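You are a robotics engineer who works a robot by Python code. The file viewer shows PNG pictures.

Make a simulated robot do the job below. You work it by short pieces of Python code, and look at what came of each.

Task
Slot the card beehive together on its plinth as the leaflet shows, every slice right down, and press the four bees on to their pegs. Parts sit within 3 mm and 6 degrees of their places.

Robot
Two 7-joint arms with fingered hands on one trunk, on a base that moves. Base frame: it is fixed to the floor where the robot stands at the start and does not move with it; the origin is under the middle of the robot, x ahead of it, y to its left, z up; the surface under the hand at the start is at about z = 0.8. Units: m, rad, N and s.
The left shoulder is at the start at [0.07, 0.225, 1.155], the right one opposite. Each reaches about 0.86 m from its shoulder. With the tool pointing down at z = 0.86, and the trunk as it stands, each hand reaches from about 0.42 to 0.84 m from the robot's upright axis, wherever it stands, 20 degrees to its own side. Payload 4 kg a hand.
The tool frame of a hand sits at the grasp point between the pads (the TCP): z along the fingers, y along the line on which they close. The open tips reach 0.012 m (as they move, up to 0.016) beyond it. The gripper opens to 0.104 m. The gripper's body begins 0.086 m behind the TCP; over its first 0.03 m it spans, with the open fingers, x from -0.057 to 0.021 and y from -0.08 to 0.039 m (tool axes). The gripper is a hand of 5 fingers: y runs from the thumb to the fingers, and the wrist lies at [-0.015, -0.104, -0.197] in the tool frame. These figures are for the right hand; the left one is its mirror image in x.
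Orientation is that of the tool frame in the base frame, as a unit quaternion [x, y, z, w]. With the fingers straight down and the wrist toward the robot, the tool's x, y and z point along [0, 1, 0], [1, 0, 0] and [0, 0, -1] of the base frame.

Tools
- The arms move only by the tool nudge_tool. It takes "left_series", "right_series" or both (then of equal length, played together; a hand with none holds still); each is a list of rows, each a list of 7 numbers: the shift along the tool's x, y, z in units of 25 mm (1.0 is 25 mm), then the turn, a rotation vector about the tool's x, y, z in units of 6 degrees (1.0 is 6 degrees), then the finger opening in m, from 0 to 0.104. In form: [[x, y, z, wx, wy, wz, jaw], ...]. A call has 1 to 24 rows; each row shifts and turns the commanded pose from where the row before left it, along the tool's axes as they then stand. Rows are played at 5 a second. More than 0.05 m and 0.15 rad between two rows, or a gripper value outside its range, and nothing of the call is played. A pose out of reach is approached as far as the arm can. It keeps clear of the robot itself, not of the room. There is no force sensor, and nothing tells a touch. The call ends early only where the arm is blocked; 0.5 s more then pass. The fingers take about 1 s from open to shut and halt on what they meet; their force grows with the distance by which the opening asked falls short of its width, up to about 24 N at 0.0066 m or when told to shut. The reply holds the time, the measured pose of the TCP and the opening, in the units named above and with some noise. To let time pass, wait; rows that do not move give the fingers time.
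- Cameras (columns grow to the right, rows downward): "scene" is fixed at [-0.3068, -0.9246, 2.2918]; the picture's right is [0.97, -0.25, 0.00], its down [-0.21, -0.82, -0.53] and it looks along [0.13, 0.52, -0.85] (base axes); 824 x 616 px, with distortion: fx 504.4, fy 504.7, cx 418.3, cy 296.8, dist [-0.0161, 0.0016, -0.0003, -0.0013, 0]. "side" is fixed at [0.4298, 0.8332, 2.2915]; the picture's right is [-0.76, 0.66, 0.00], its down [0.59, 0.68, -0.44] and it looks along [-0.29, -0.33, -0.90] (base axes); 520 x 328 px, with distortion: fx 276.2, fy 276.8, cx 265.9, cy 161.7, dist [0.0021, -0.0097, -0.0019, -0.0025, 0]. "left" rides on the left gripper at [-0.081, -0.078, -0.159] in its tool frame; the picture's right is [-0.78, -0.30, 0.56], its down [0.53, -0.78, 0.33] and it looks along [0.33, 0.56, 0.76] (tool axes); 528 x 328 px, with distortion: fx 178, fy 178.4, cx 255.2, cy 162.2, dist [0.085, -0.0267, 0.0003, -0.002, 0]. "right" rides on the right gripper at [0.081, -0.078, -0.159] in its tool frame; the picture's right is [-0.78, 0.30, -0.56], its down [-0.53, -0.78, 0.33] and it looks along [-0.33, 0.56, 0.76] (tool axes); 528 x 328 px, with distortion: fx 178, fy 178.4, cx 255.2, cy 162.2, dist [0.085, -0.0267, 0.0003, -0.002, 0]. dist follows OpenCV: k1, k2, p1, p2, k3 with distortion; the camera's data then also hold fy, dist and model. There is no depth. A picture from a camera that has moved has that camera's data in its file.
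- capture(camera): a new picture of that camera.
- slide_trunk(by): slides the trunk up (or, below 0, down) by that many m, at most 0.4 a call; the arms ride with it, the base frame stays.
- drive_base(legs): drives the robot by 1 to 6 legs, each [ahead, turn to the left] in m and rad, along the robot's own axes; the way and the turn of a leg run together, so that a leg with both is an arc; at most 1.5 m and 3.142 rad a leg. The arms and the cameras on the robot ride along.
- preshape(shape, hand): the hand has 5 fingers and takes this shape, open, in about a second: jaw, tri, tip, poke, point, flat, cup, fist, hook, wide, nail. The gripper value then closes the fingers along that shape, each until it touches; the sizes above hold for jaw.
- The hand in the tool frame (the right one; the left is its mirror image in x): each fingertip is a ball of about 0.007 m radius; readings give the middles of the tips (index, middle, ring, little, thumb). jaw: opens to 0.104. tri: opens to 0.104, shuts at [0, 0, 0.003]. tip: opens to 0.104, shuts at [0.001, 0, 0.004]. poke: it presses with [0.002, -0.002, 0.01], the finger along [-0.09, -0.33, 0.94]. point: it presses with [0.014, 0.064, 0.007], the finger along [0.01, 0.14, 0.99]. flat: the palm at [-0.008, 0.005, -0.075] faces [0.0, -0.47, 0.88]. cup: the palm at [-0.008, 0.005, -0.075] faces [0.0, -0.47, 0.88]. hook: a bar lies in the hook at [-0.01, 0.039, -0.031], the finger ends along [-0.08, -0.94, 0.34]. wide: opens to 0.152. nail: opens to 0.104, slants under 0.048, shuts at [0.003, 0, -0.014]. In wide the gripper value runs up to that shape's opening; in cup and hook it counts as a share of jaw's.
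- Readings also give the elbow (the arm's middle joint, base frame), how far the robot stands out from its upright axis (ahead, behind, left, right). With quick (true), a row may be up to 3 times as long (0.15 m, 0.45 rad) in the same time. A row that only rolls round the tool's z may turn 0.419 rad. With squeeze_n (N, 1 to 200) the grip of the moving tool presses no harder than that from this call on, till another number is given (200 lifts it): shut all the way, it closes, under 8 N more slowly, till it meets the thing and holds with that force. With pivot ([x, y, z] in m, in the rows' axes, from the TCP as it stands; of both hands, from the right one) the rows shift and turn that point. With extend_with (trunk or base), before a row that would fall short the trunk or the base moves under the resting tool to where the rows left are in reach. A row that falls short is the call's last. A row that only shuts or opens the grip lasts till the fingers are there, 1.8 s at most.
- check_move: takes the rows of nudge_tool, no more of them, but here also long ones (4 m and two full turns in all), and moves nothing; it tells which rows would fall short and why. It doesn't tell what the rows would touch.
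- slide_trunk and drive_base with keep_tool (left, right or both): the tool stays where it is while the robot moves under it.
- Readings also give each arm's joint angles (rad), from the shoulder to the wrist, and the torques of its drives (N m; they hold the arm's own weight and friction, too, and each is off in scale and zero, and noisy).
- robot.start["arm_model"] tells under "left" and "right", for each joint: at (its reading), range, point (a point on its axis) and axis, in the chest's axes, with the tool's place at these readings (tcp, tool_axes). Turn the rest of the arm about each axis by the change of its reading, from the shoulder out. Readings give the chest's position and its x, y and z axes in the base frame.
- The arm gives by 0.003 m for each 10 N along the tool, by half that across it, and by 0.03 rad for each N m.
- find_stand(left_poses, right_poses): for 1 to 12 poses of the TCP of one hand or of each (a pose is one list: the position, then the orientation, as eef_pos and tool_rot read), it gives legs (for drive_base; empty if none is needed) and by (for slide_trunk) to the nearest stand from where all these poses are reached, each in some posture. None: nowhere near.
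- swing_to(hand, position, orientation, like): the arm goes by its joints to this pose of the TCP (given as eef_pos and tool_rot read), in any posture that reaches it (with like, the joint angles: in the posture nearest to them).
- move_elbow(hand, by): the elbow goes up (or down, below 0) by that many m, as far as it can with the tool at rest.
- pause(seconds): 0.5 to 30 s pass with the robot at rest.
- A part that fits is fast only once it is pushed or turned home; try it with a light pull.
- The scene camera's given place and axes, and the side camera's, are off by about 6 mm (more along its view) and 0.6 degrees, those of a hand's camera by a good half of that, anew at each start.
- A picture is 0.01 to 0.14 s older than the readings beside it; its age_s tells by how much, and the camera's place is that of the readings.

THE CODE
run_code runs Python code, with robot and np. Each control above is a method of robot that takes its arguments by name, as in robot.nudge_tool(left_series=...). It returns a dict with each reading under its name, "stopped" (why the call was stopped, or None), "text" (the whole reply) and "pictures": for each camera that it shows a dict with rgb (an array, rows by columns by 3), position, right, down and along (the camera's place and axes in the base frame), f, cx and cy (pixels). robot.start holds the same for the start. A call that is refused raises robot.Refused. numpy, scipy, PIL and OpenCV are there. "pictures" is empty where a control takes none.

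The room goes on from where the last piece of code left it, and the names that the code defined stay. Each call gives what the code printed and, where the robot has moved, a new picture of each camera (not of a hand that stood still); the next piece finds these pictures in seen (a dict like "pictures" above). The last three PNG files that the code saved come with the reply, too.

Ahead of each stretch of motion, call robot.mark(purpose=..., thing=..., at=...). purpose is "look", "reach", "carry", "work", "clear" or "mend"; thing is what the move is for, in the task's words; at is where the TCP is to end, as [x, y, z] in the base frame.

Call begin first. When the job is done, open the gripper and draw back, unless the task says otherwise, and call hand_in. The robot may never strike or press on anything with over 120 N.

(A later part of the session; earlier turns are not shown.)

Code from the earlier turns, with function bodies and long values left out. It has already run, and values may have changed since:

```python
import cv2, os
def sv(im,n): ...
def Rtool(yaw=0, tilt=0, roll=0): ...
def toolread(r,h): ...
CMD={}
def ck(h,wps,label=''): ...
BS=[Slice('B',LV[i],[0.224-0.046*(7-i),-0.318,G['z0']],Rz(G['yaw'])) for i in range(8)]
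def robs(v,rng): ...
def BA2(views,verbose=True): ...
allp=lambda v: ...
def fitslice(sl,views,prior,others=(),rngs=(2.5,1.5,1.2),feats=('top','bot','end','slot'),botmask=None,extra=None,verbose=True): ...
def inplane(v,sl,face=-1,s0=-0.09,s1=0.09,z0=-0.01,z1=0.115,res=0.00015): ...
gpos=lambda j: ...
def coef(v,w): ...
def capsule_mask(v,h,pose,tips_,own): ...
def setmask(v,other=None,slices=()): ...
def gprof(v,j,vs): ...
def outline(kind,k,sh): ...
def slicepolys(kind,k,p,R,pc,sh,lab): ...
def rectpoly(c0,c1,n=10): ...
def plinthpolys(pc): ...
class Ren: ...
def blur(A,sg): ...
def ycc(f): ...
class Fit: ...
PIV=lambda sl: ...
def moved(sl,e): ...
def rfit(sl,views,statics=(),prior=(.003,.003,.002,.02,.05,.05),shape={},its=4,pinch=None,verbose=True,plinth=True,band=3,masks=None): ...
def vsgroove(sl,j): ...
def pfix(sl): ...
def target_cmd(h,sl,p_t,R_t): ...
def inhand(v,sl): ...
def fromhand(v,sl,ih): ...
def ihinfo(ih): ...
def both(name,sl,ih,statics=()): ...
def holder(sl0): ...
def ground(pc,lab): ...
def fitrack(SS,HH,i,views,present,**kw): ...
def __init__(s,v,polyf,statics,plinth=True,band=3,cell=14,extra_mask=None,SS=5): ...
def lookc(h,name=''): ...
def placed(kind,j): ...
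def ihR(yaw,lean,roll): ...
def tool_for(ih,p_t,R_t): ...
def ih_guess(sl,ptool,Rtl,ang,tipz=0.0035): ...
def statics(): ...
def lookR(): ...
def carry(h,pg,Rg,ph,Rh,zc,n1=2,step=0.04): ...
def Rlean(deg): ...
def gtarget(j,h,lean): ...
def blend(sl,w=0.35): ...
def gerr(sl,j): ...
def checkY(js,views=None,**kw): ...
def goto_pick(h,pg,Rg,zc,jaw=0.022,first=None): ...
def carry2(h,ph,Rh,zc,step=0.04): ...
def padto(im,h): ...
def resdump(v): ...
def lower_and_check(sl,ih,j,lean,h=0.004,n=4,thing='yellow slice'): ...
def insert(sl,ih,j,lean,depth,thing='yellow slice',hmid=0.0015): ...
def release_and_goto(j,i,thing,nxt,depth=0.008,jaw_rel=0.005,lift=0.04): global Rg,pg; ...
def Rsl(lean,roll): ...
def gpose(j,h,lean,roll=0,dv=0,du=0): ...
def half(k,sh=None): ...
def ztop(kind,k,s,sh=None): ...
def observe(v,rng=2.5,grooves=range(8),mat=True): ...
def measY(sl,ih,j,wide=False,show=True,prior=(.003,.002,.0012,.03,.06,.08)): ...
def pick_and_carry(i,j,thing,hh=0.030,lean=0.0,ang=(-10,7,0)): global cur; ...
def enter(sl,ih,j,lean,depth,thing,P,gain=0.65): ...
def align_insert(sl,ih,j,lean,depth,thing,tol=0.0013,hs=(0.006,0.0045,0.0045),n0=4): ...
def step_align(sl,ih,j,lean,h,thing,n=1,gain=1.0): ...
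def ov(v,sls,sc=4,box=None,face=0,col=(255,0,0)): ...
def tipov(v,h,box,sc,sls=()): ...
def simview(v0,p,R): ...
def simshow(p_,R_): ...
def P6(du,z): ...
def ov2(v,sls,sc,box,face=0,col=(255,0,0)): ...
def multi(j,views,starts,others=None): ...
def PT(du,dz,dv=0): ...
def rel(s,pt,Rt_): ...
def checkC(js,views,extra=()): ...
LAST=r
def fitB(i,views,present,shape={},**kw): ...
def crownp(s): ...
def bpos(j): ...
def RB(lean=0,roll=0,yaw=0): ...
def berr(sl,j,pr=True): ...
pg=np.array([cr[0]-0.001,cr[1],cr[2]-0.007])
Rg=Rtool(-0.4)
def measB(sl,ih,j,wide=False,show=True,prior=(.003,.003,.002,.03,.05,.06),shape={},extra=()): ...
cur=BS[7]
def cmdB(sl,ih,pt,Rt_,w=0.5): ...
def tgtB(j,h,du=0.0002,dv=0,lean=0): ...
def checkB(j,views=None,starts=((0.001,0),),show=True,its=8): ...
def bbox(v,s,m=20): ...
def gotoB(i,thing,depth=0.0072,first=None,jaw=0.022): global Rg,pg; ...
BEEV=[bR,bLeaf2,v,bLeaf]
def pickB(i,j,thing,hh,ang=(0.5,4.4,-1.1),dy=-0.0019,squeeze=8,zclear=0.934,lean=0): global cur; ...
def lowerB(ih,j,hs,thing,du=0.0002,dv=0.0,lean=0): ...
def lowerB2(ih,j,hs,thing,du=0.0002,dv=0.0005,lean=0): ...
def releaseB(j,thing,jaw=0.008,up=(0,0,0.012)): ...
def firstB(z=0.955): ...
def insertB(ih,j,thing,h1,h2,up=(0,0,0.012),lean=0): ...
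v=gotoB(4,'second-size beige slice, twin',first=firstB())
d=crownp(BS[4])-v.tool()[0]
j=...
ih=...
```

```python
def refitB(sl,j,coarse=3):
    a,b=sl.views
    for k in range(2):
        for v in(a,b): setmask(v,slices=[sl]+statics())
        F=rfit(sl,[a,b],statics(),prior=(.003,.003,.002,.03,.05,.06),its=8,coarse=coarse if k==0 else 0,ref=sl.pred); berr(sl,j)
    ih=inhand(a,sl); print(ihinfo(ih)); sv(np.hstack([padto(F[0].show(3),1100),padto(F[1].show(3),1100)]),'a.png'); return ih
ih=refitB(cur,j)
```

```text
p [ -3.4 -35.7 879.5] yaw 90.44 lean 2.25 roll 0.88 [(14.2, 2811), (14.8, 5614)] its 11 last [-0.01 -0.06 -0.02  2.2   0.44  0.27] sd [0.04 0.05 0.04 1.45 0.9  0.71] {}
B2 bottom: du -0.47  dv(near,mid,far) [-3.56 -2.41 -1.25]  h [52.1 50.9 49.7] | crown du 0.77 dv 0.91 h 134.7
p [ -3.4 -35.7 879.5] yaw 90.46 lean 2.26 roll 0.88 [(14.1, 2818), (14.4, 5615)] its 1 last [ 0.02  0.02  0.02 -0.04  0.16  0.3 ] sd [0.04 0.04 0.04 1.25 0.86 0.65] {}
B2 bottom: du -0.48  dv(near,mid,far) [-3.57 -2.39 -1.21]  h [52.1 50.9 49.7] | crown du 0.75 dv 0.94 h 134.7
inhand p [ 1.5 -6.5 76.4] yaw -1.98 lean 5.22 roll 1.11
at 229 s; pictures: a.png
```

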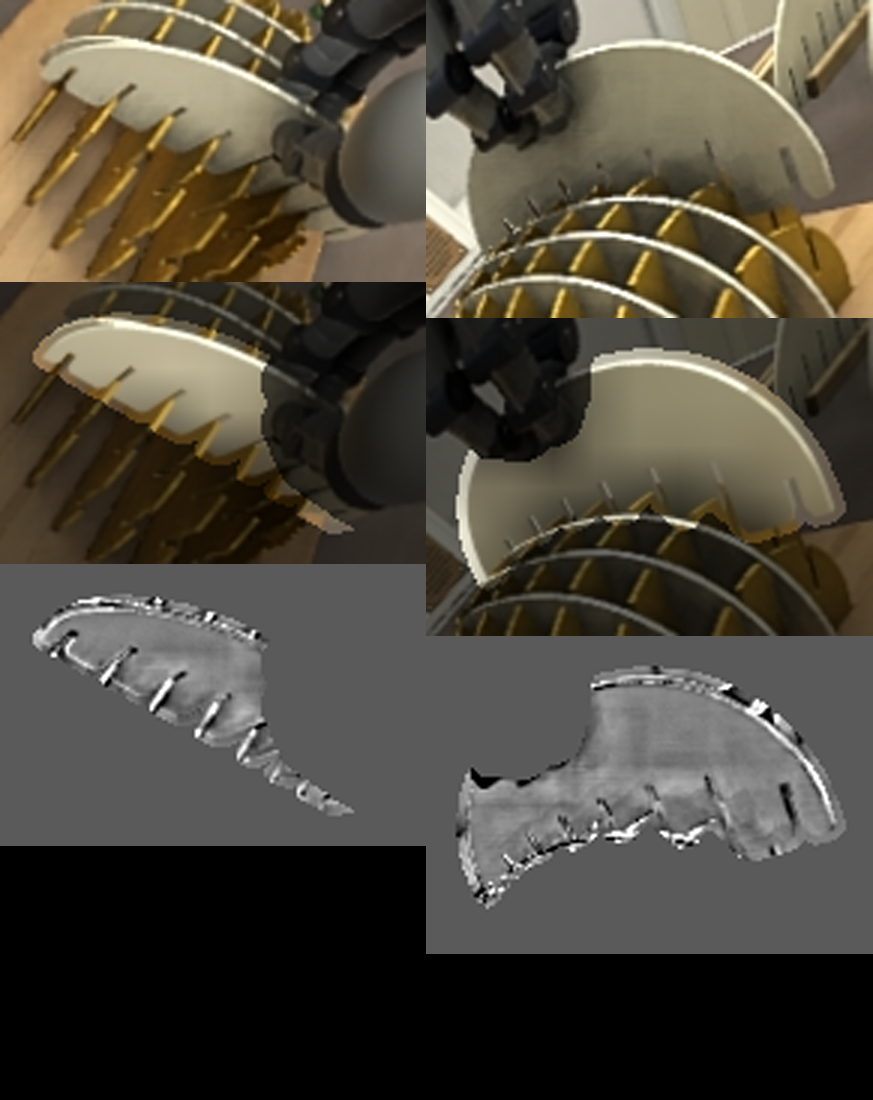

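```python
a,b=cur.views
def ov3(v,sls,sc,box,cols):
    raw,im=ov(v,[],sc,box=box)
    for s,col in zip(sls,cols):
        f=1 if np.dot(v.cam()[0]-s.p,s.R[:,0])>0 else -1
        for x in s.lines(face=f,sl=True):
            P=(v.P(x[0])-box[:2]+0.5)*sc-0.5
            cv2.polylines(im,[(P*16).round().astype(np.int32)],False,col,1,cv2.LINE_AA,4)
    return raw,im
sv(np.vstack(ov3(a,[cur],9,np.array((150,150,300,250)),[(255,0,0)])),'a.png'); sv(np.vstack(ov3(b,[cur],8,np.array((305,0,465,100)),[(255,0,0)])),'b.png')
```

```text
at 229 s; pictures: a.png, b.png
```

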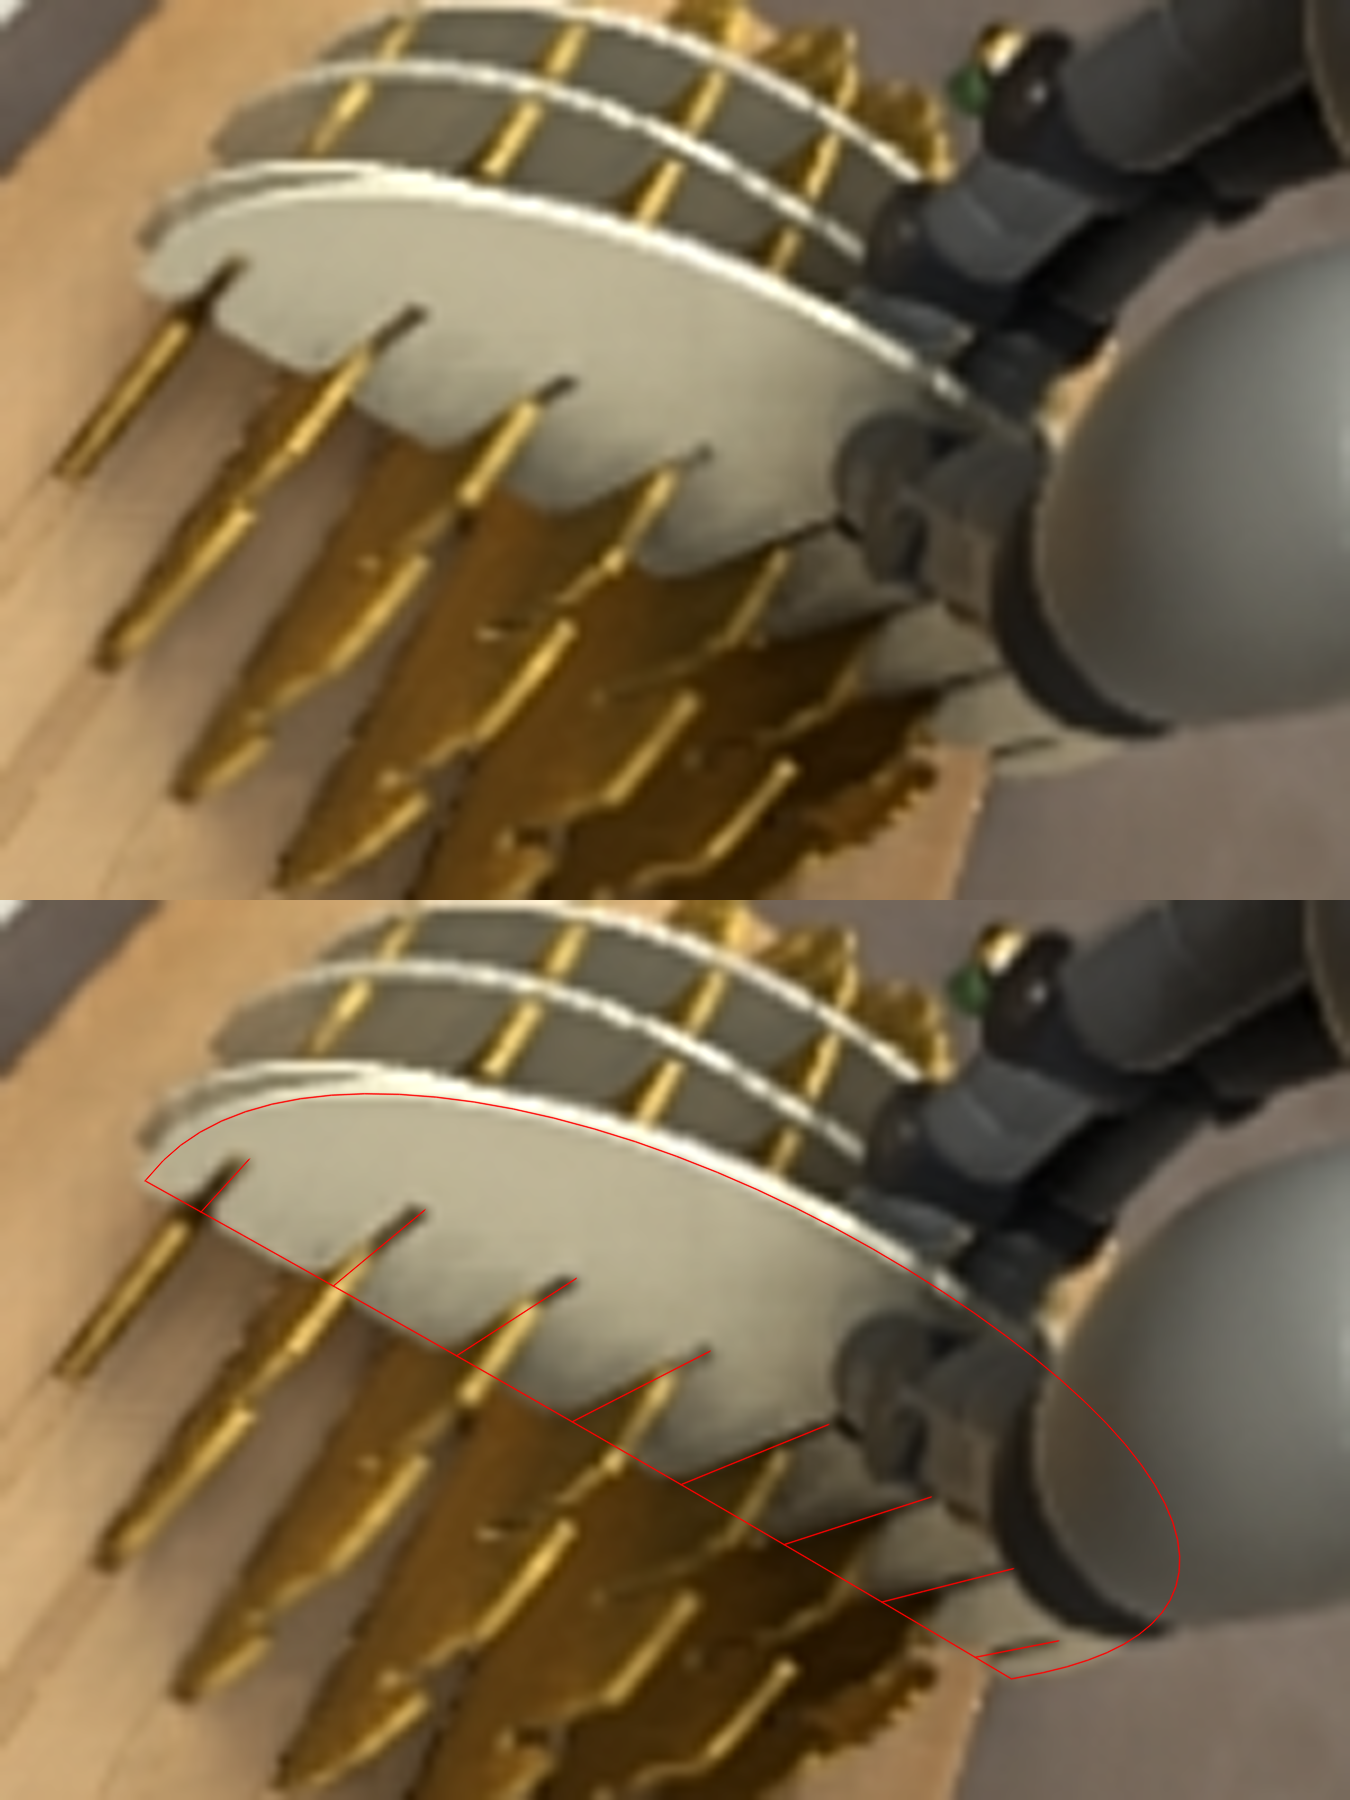

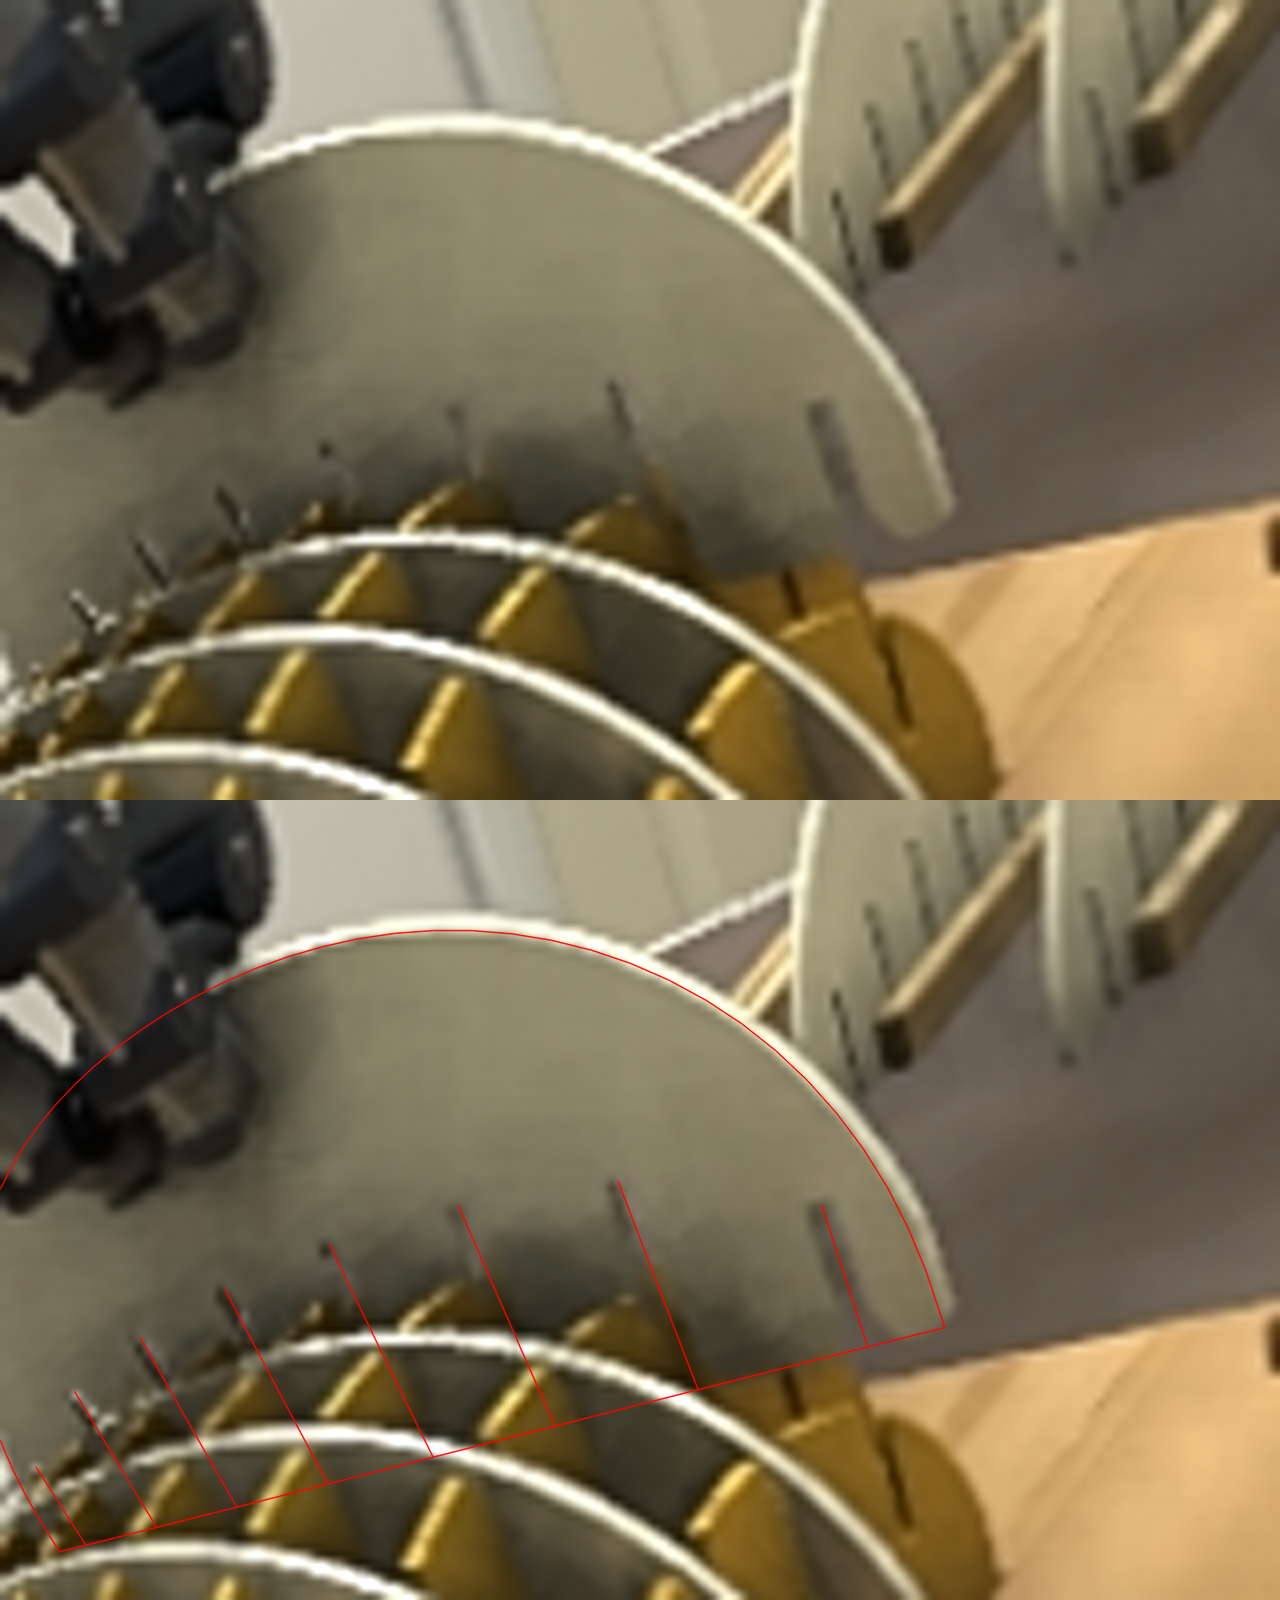

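```python
thing='second-size beige slice, twin'
ez=lowerB2(ih,j,(0.050,0.047,0.043,0.038,0.033,0.028),thing,dv=0.0002,lean=0.3)
if ez<0.0016: views=releaseB(j,thing)
else: ih=measB(cur,ih,j)
```

```text
t 230.6 stopped None
right [-0.0027 -0.0322  0.9334] yaw 91.78 tilt -4.72 roll -1.41 gap 0.0 q [ 1.1   0.6  -0.98  1.59  1.66 -1.32 -0.78] tq [23.32, 0.94, 4.85, 2.33, 0.65, 0.63, -0.01]
   err mm [ 0.   0.9 -0.3] deg [-0.17 -0.21  0.09]
[[0.0069, 0.0048, 0.0036], [-0.0076, 0.0044, 0.0033], [-0.0001, -0.0083, 0.0023]]
t 232.8 stopped None
right [-0.003  -0.0331  0.9451] yaw 91.78 tilt -4.72 roll -1.41 gap 0.0132 q [ 1.12  0.6  -0.97  1.6   1.68 -1.34 -0.76] tq [23.98, 1.05, 5.01, 2.7, 0.87, 0.44, 0.13]
   err mm [-0.2  0.  -0.6] deg [-0.17 -0.21  0.09]
locate  right 51 rms 0.57 [ 0.97 -0.29 -0.32 -0.43  0.12 -0.09]
locate  left 33 rms 0.35 [ 0.53 -0.1  -0.41 -0.01  0.62  0.56]
p [ -2.4 -33.4 830.2] yaw 89.05 lean 0.26 roll -0.23 [(12.7, 2103), (25.4, 1716)] its 7 last [-0.   -0.02  0.01 -0.03  0.29 -0.06] sd [0.05 0.05 0.03 1.1  1.08 0.71] {}
B2 bottom: du 0.48  dv(near,mid,far) [ 0.56 -0.14 -0.83]  h [1.3 1.6 1.9] | crown du 0.14 dv 0.25 h 85.5
at 233 s; pictures: scene, right, side, a.png, b.png
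```

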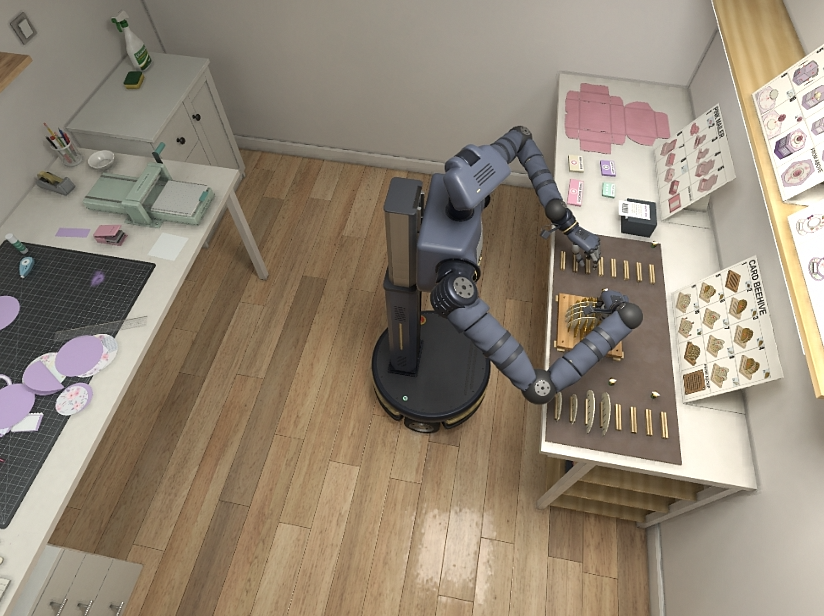

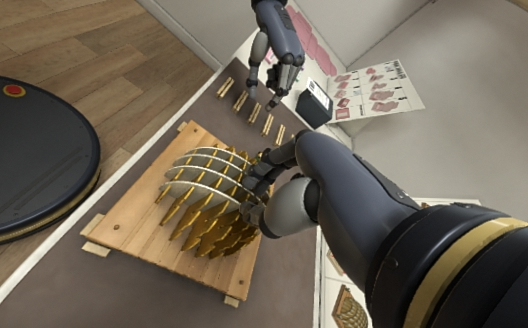

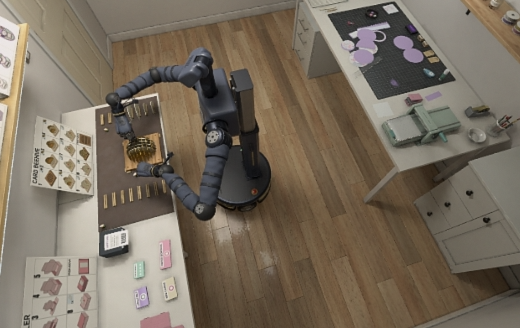

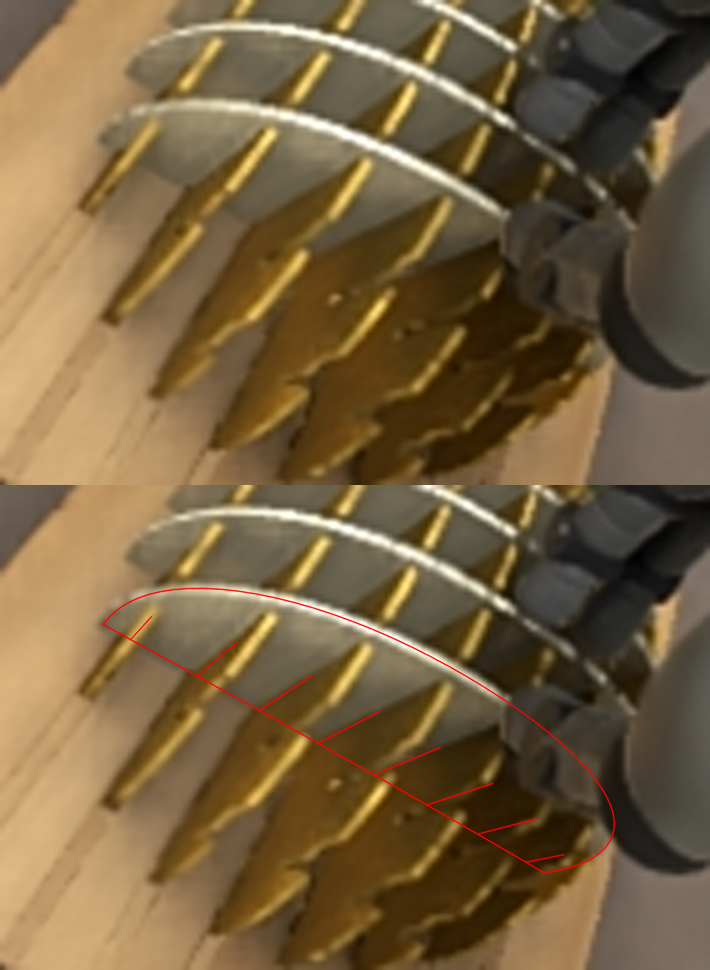

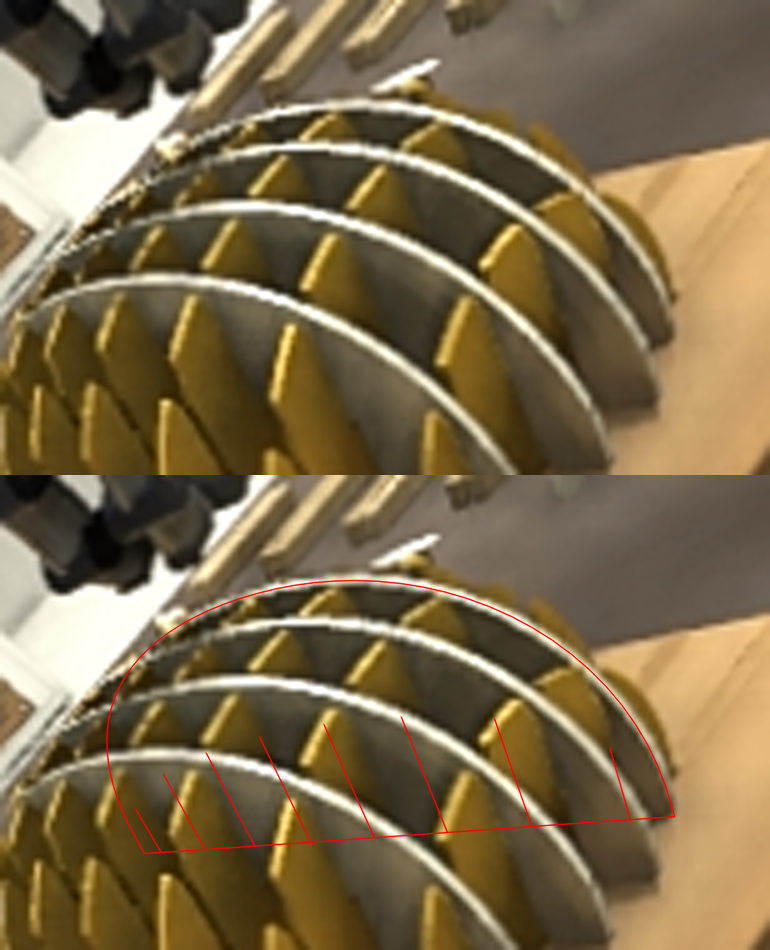

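```python
v=gotoB(3,'third-size beige slice',first=firstB()); BEEV.append(v)
d=crownp(BS[3])-v.tool()[0]; print(d)
ck('right',[(pg+[0,0,0.12],Rg),(np.array([-0.003,0.048,1.0]),Rtool(90,-4)),(np.array([-0.003,0.048,0.92]),Rtool(90,-4))],'j6')
ck('right',[(pg+[0,0,0.12],Rg),(np.array([-0.003,0.068,0.985]),Rtool(90,-4)),(np.array([-0.003,0.068,0.905]),Rtool(90,-4))],'j7')
```

```text
t 236.9 stopped None
right [ 0.0375 -0.3168  0.875 ] yaw -0.34 tilt -0.25 roll -0.03 gap 0.0237 q [ 0.88  1.15 -0.96  1.81  0.92 -1.07  0.67] tq [16.58, 6.73, 5.54, 1.95, -0.51, 0.54, 0.1]
   err mm [ 0.6 -1.3 -1.3] deg [-0.03 -0.25  0.06]
tool [ 0.0371 -0.316   0.8758] [[0.0076, 0.0186, 0.0039], [-0.009, 0.0186, 0.0038], [0.0003, -0.0192, 0.002]]
p [  39.2 -315.2  808.6] yaw -0.24 lean -1.17 roll -0.03 [(10.8, 1997)] its 9 last [-0.07 -0.02 -0.05  0.26  2.71 -0.63] sd [0.13 0.12 0.27 1.7  2.69 1.7 ] {}
3    top [ 0.0377 -0.3152  0.8835]
p [  -6.3 -315.   809. ] yaw 0.32 lean -1.47 roll -0.14 [(11.4, 2176)] its 10 last [ 0.04 -0.11 -0.42  0.21  0.76 -0.05] sd [0.04 0.11 0.18 1.55 0.99 0.84] {}
2    top [-0.0082 -0.3149  0.8838]
[0.0006 0.0008 0.0077]
j6 | every row is in reach
j7 | every row is in reach
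at 237 s; pictures: scene, right, side, a.png
```

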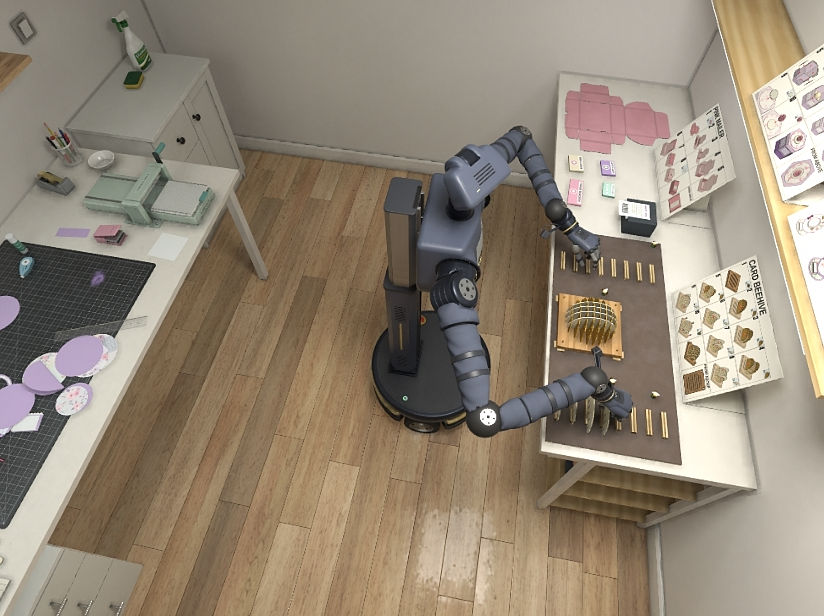

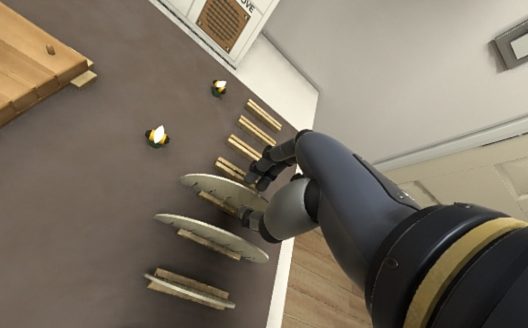

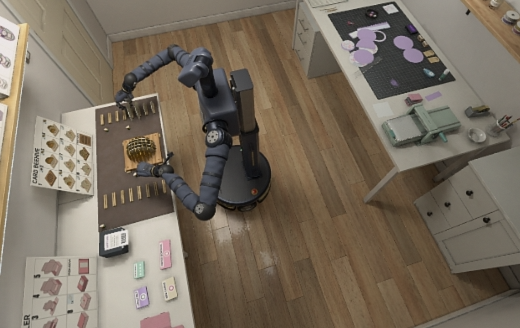

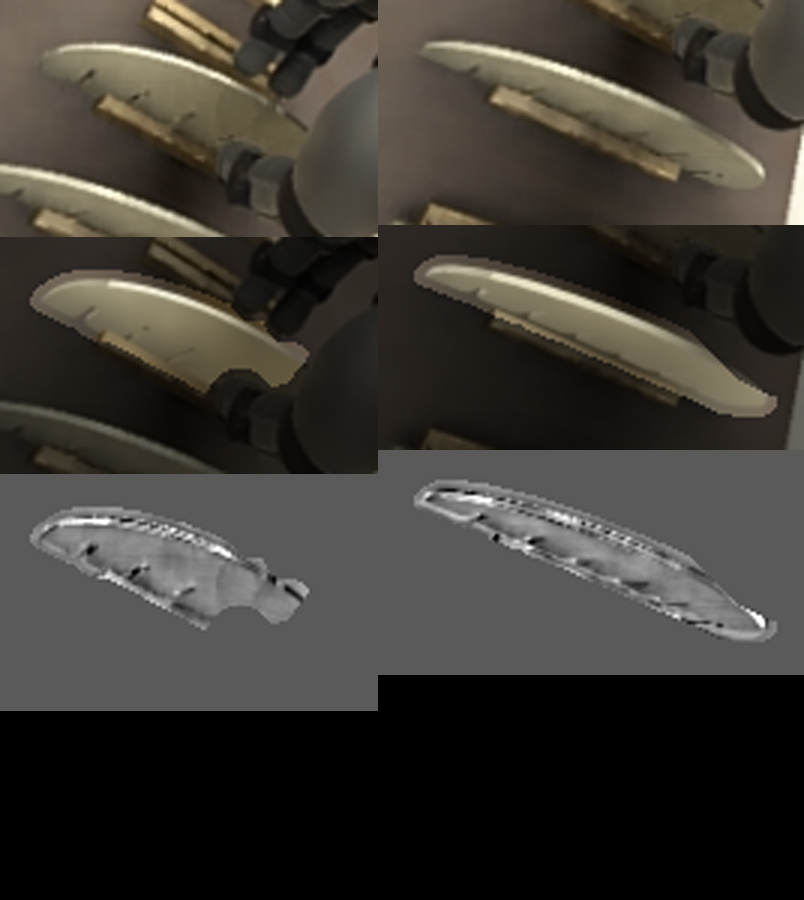

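```python
j=6; ih=pickB(3,j,'third-size beige slice',0.089,ang=(-0.5,4.4,-0.2),dy=-0.0017)
```

```text
[[0.0097, 0.0041, 0.0044], [-0.0089, 0.0036, 0.0041], [0.0, -0.0089, 0.0035]]
t 243.9 stopped None
right [-0.0019  0.0476  0.9855] yaw 90.22 tilt -4.50 roll -0.22 gap 0.0 q [ 1.22  0.39 -0.99  1.53  1.6  -1.36 -0.57] tq [25.09, 0.25, 5.23, 2.83, 0.66, 0.68, 0.11]
   err mm [-0.  -0.5 -0.9] deg [ 0.1  -0.38  0.15]
[[0.0086, 0.0024, 0.0045], [-0.0075, 0.004, 0.0043], [-0.0012, -0.0083, 0.0029]]
locate  right 44 rms 0.49 [ 0.47 -0.01  0.25 -0.04  0.09  0.38]
locate  left 33 rms 0.35 [ 0.57  0.06 -0.63  0.55  0.52  0.57]
pred B6 bottom: du 0.66  dv(near,mid,far) [0.22 0.41 0.6 ]  h [88.5 89.  89.4] | crown du 0.13 dv 0.22 h 163.8
p [ -2.4  48.2 916.3] yaw 91.43 lean -1.31 roll -0.35 [(8.2, 1996), (15.8, 4656)] its 1 last [ 0.03  0.03  0.   -0.35  0.15  0.22] sd [0.03 0.04 0.04 1.07 0.71 0.57] {}
B6 bottom: du -0.16  dv(near,mid,far) [-0.67  1.5   3.67]  h [87.2 87.7 88.1] | crown du -0.56 dv -0.22 h 162.5
inhand p [ 1.  -5.7 69.9] yaw 1.21 lean 3.23 roll -0.01
at 244 s; pictures: scene, right, side, a.png
```

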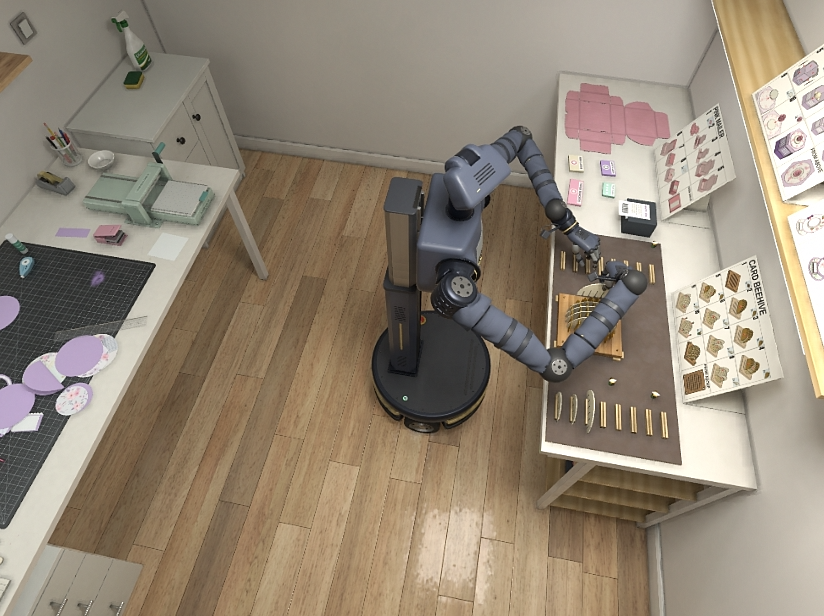

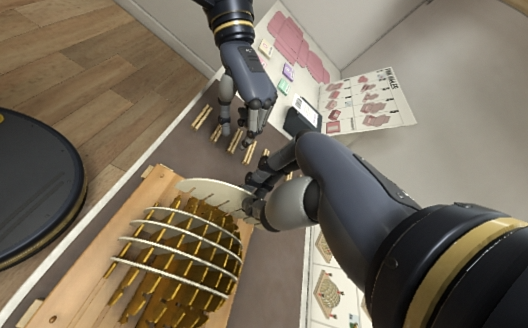

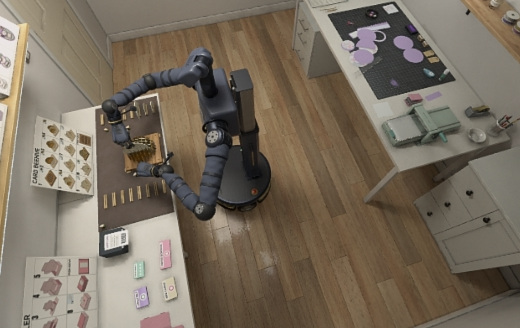

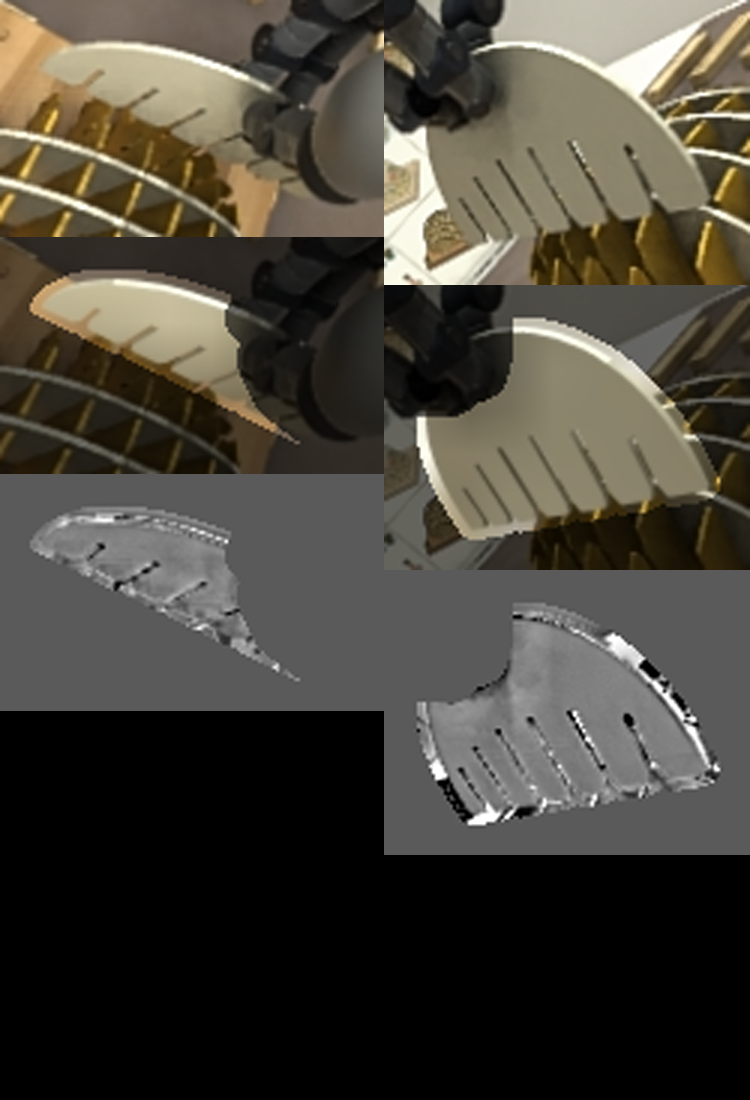

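```python
ih,ok=insertB(ih,j,'third-size beige slice',(0.084,0.079,0.072,0.063,0.054,0.046),(0.042,0.037,0.032,0.028))
```

```text
t 245.5 stopped None
right [-0.0015  0.049   0.9438] yaw 88.45 tilt -3.14 roll 0.13 gap 0.0 q [ 1.16  0.4  -1.03  1.53  1.53 -1.31 -0.57] tq [24.7, 0.47, 4.52, 3.01, 0.57, 0.64, 0.04]
   err mm [-0.5  0.4 -0.9] deg [-0.02 -0.15  0.2 ]
[[0.0086, 0.0024, 0.0045], [-0.0075, 0.004, 0.0043], [-0.0007, -0.0093, 0.0024]]
locate  right 43 rms 0.53 [ 0.4  -0.02  0.28 -0.03  0.1   0.98]
locate  left 29 rms 0.33 [ 0.43  0.01 -0.46  0.5   0.63  0.1 ]
pred B6 bottom: du 0.27  dv(near,mid,far) [0.71 0.96 1.2 ]  h [45.1 45.1 45.1] | crown du 0.25 dv 1.02 h 120.0
p [ -2.1  47.4 874.4] yaw 88.63 lean 0.44 roll -0.41 [(9.1, 1891), (14.2, 3138)] its 8 last [-0.02 -0.01  0.02  0.73 -0.7  -0.92] sd [0.05 0.05 0.06 1.78 1.03 0.93] {}
B6 bottom: du 0.21  dv(near,mid,far) [ 1.72  0.65 -0.43]  h [45.3 45.8 46.2] | crown du -0.31 dv 1.23 h 120.6
inhand p [ 1.1 -5.9 69.2] yaw 0.07 lean 3.62 roll -0.47
t 246.6 stopped None
right [-0.0017  0.0483  0.9267] yaw 89.25 tilt -3.38 roll 0.63 gap 0.0 q [ 1.13  0.4  -1.03  1.51  1.53 -1.3  -0.61] tq [24.19, 0.16, 4.72, 2.85, 0.55, 0.63, -0.03]
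   err mm [-1.2 -0.   0.2] deg [-0.22  0.05 -0.05]
[[0.0086, 0.0024, 0.0045], [-0.0097, 0.0026, 0.0027], [0.001, -0.0065, 0.0008]]
t 248.5 stopped None
right [-0.0018  0.0491  0.9376] yaw 89.25 tilt -3.38 roll 0.63 gap 0.0129 q [ 1.15  0.39 -1.02  1.52  1.54 -1.32 -0.6 ] tq [25.21, -0.84, 4.92, 2.31, 0.67, 0.53, 0.02]
   err mm [-1.3  0.8 -0.9] deg [-0.22  0.05 -0.05]
locate  right 50 rms 0.54 [ 0.84 -0.27  0.06 -0.19 -0.12  1.26]
locate  left 31 rms 0.33 [ 0.37 -0.   -0.43  0.6   0.59 -0.33]
p [ -2.2  46.9 830. ] yaw 88.80 lean 0.01 roll 0.29 [(12.6, 1286), (15.5, 2101)] its 8 last [ 0.05 -0.08  0.03  0.81  0.16  1.25] sd [0.05 0.06 0.04 1.4  1.08 0.8 ] {}
B6 bottom: du 0.11  dv(near,mid,far) [ 1.05  0.17 -0.71]  h [1.7 1.4 1. ] | crown du 0.48 dv 0.18 h 76.2
at 249 s; pictures: scene, right, side, a.png, b.png
```

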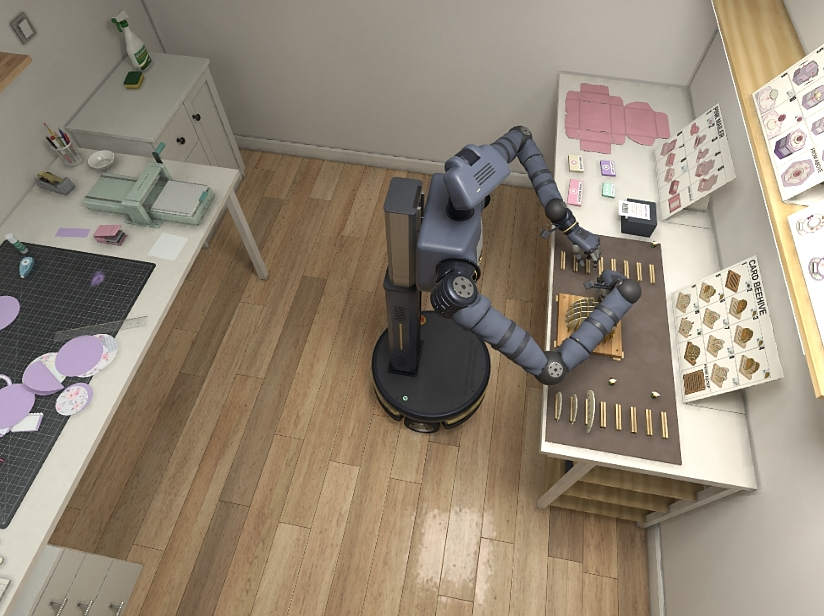

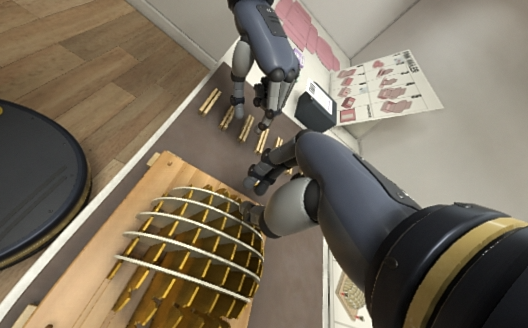

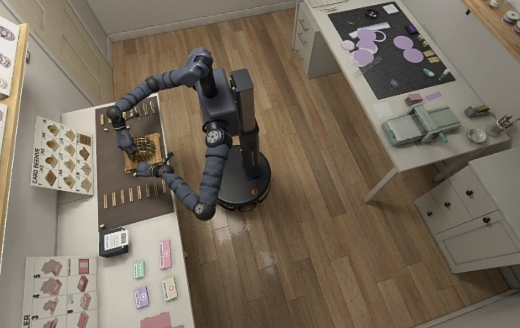

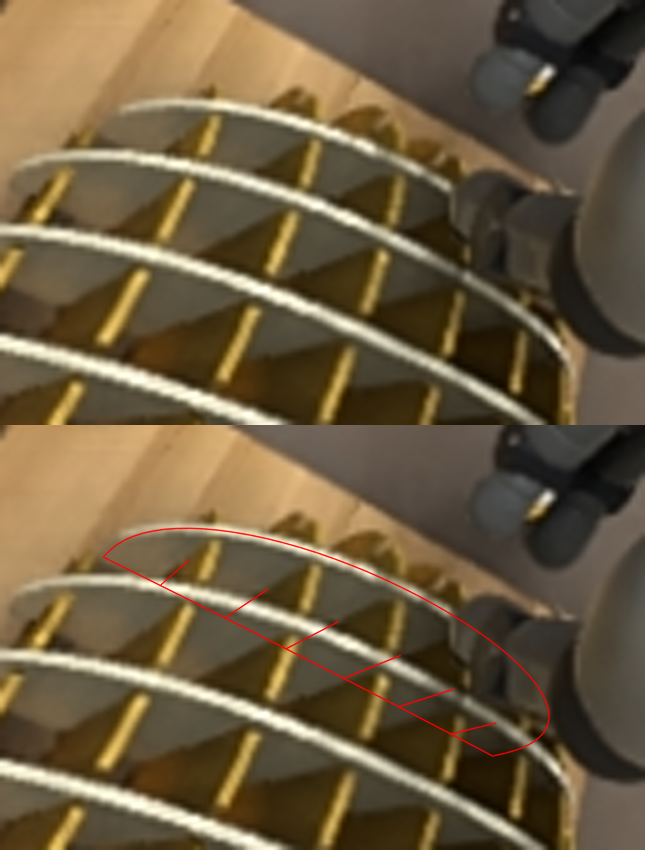

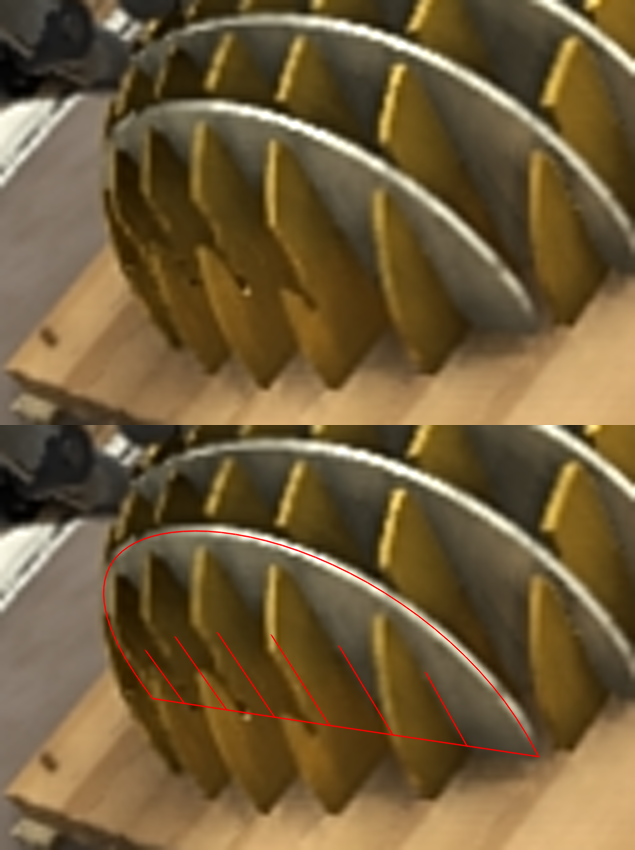

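```python
v=gotoB(2,'third-size beige slice, twin',first=firstB()); BEEV.append(v)
d=crownp(BS[2])-v.tool()[0]; print(d)
if abs(d[0])<0.003 and abs(d[1])<0.003:
    j=1; ih=pickB(2,j,'third-size beige slice, twin',0.089,ang=(-0.3,4.2,-0.2),dy=-0.0017,zclear=0.925)
```

```text
t 252.7 stopped None
right [-0.0091 -0.3147  0.8746] yaw -0.24 tilt -0.06 roll 0.10 gap 0.0232 q [ 0.77  1.27 -0.9   1.97  0.9  -1.05  0.76] tq [14.24, 7.91, 5.44, 1.59, -0.55, 0.57, 0.07]
   err mm [-0.4  0.2 -1.7] deg [ 0.1  -0.06  0.16]
tool [-0.0089 -0.3148  0.8757] [[0.0091, 0.0179, 0.0036], [-0.008, 0.0187, 0.004], [-0.0002, -0.0191, 0.0034]]
p [  -5.3 -315.1  811. ] yaw 0.03 lean -2.34 roll -0.27 [(10.5, 1975)] its 9 last [ 0.24 -0.04 -0.29 -2.21 -0.85  1.02] sd [0.14 0.12 0.25 1.68 2.26 2.53] {}
2    top [-0.0083 -0.3148  0.8859]
p [ -52.6 -314.7  807.8] yaw -0.15 lean -1.31 roll 0.07 [(14.0, 1307)] its 10 last [ 0.   -0.03 -0.02  1.06  0.46  0.42] sd [0.05 0.15 0.23 1.62 1.93 1.18] {}
1    top [-0.0538 -0.3148  0.8621]
[0.0005 0.     0.0102]
[[0.0091, 0.0037, 0.0053], [-0.0091, 0.0044, 0.0049], [-0.0001, -0.0091, 0.0043]]
t 259.0 stopped None
right [-0.0047 -0.0522  0.9844] yaw 89.84 tilt -4.04 roll 0.28 gap 0.0002 q [ 1.16  0.61 -0.9   1.6   1.7  -1.44 -0.7 ] tq [23.52, 1.97, 5.18, 2.56, 0.72, 0.63, 0.02]
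   err mm [-1.7 -0.3 -2. ] deg [-0.16  0.1   0.01]
[[0.0088, 0.0028, 0.0033], [-0.0088, 0.0041, 0.0034], [-0.0011, -0.0085, 0.0026]]
locate  right 51 rms 0.55 [ 0.33  0.24  0.62  0.39  0.36 -0.53]
locate  left 34 rms 0.32 [ 0.53  0.08 -0.6   0.64  0.44  0.23]
pred B1 bottom: du -0.62  dv(near,mid,far) [-0.17 -0.1  -0.03]  h [87.8 87.7 87.5] | crown du -0.49 dv -0.03 h 162.5
p [ -3.6 -50.3 917.1] yaw 92.20 lean -2.92 roll 0.58 [(10.7, 1774), (17.0, 5109)] its 8 last [-0.03 -0.07  0.03  2.32 -0.04  0.19] sd [0.04 0.04 0.08 1.31 1.06 0.85] {}
B1 bottom: du -0.53  dv(near,mid,far) [-0.1   3.01  6.12]  h [89.2 88.5 87.9] | crown du 0.40 dv -0.77 h 163.3
inhand p [-0.2 -3.2 67.9] yaw 2.30 lean 1.23 roll 0.47
at 259 s; pictures: scene, right, side, a.png
```

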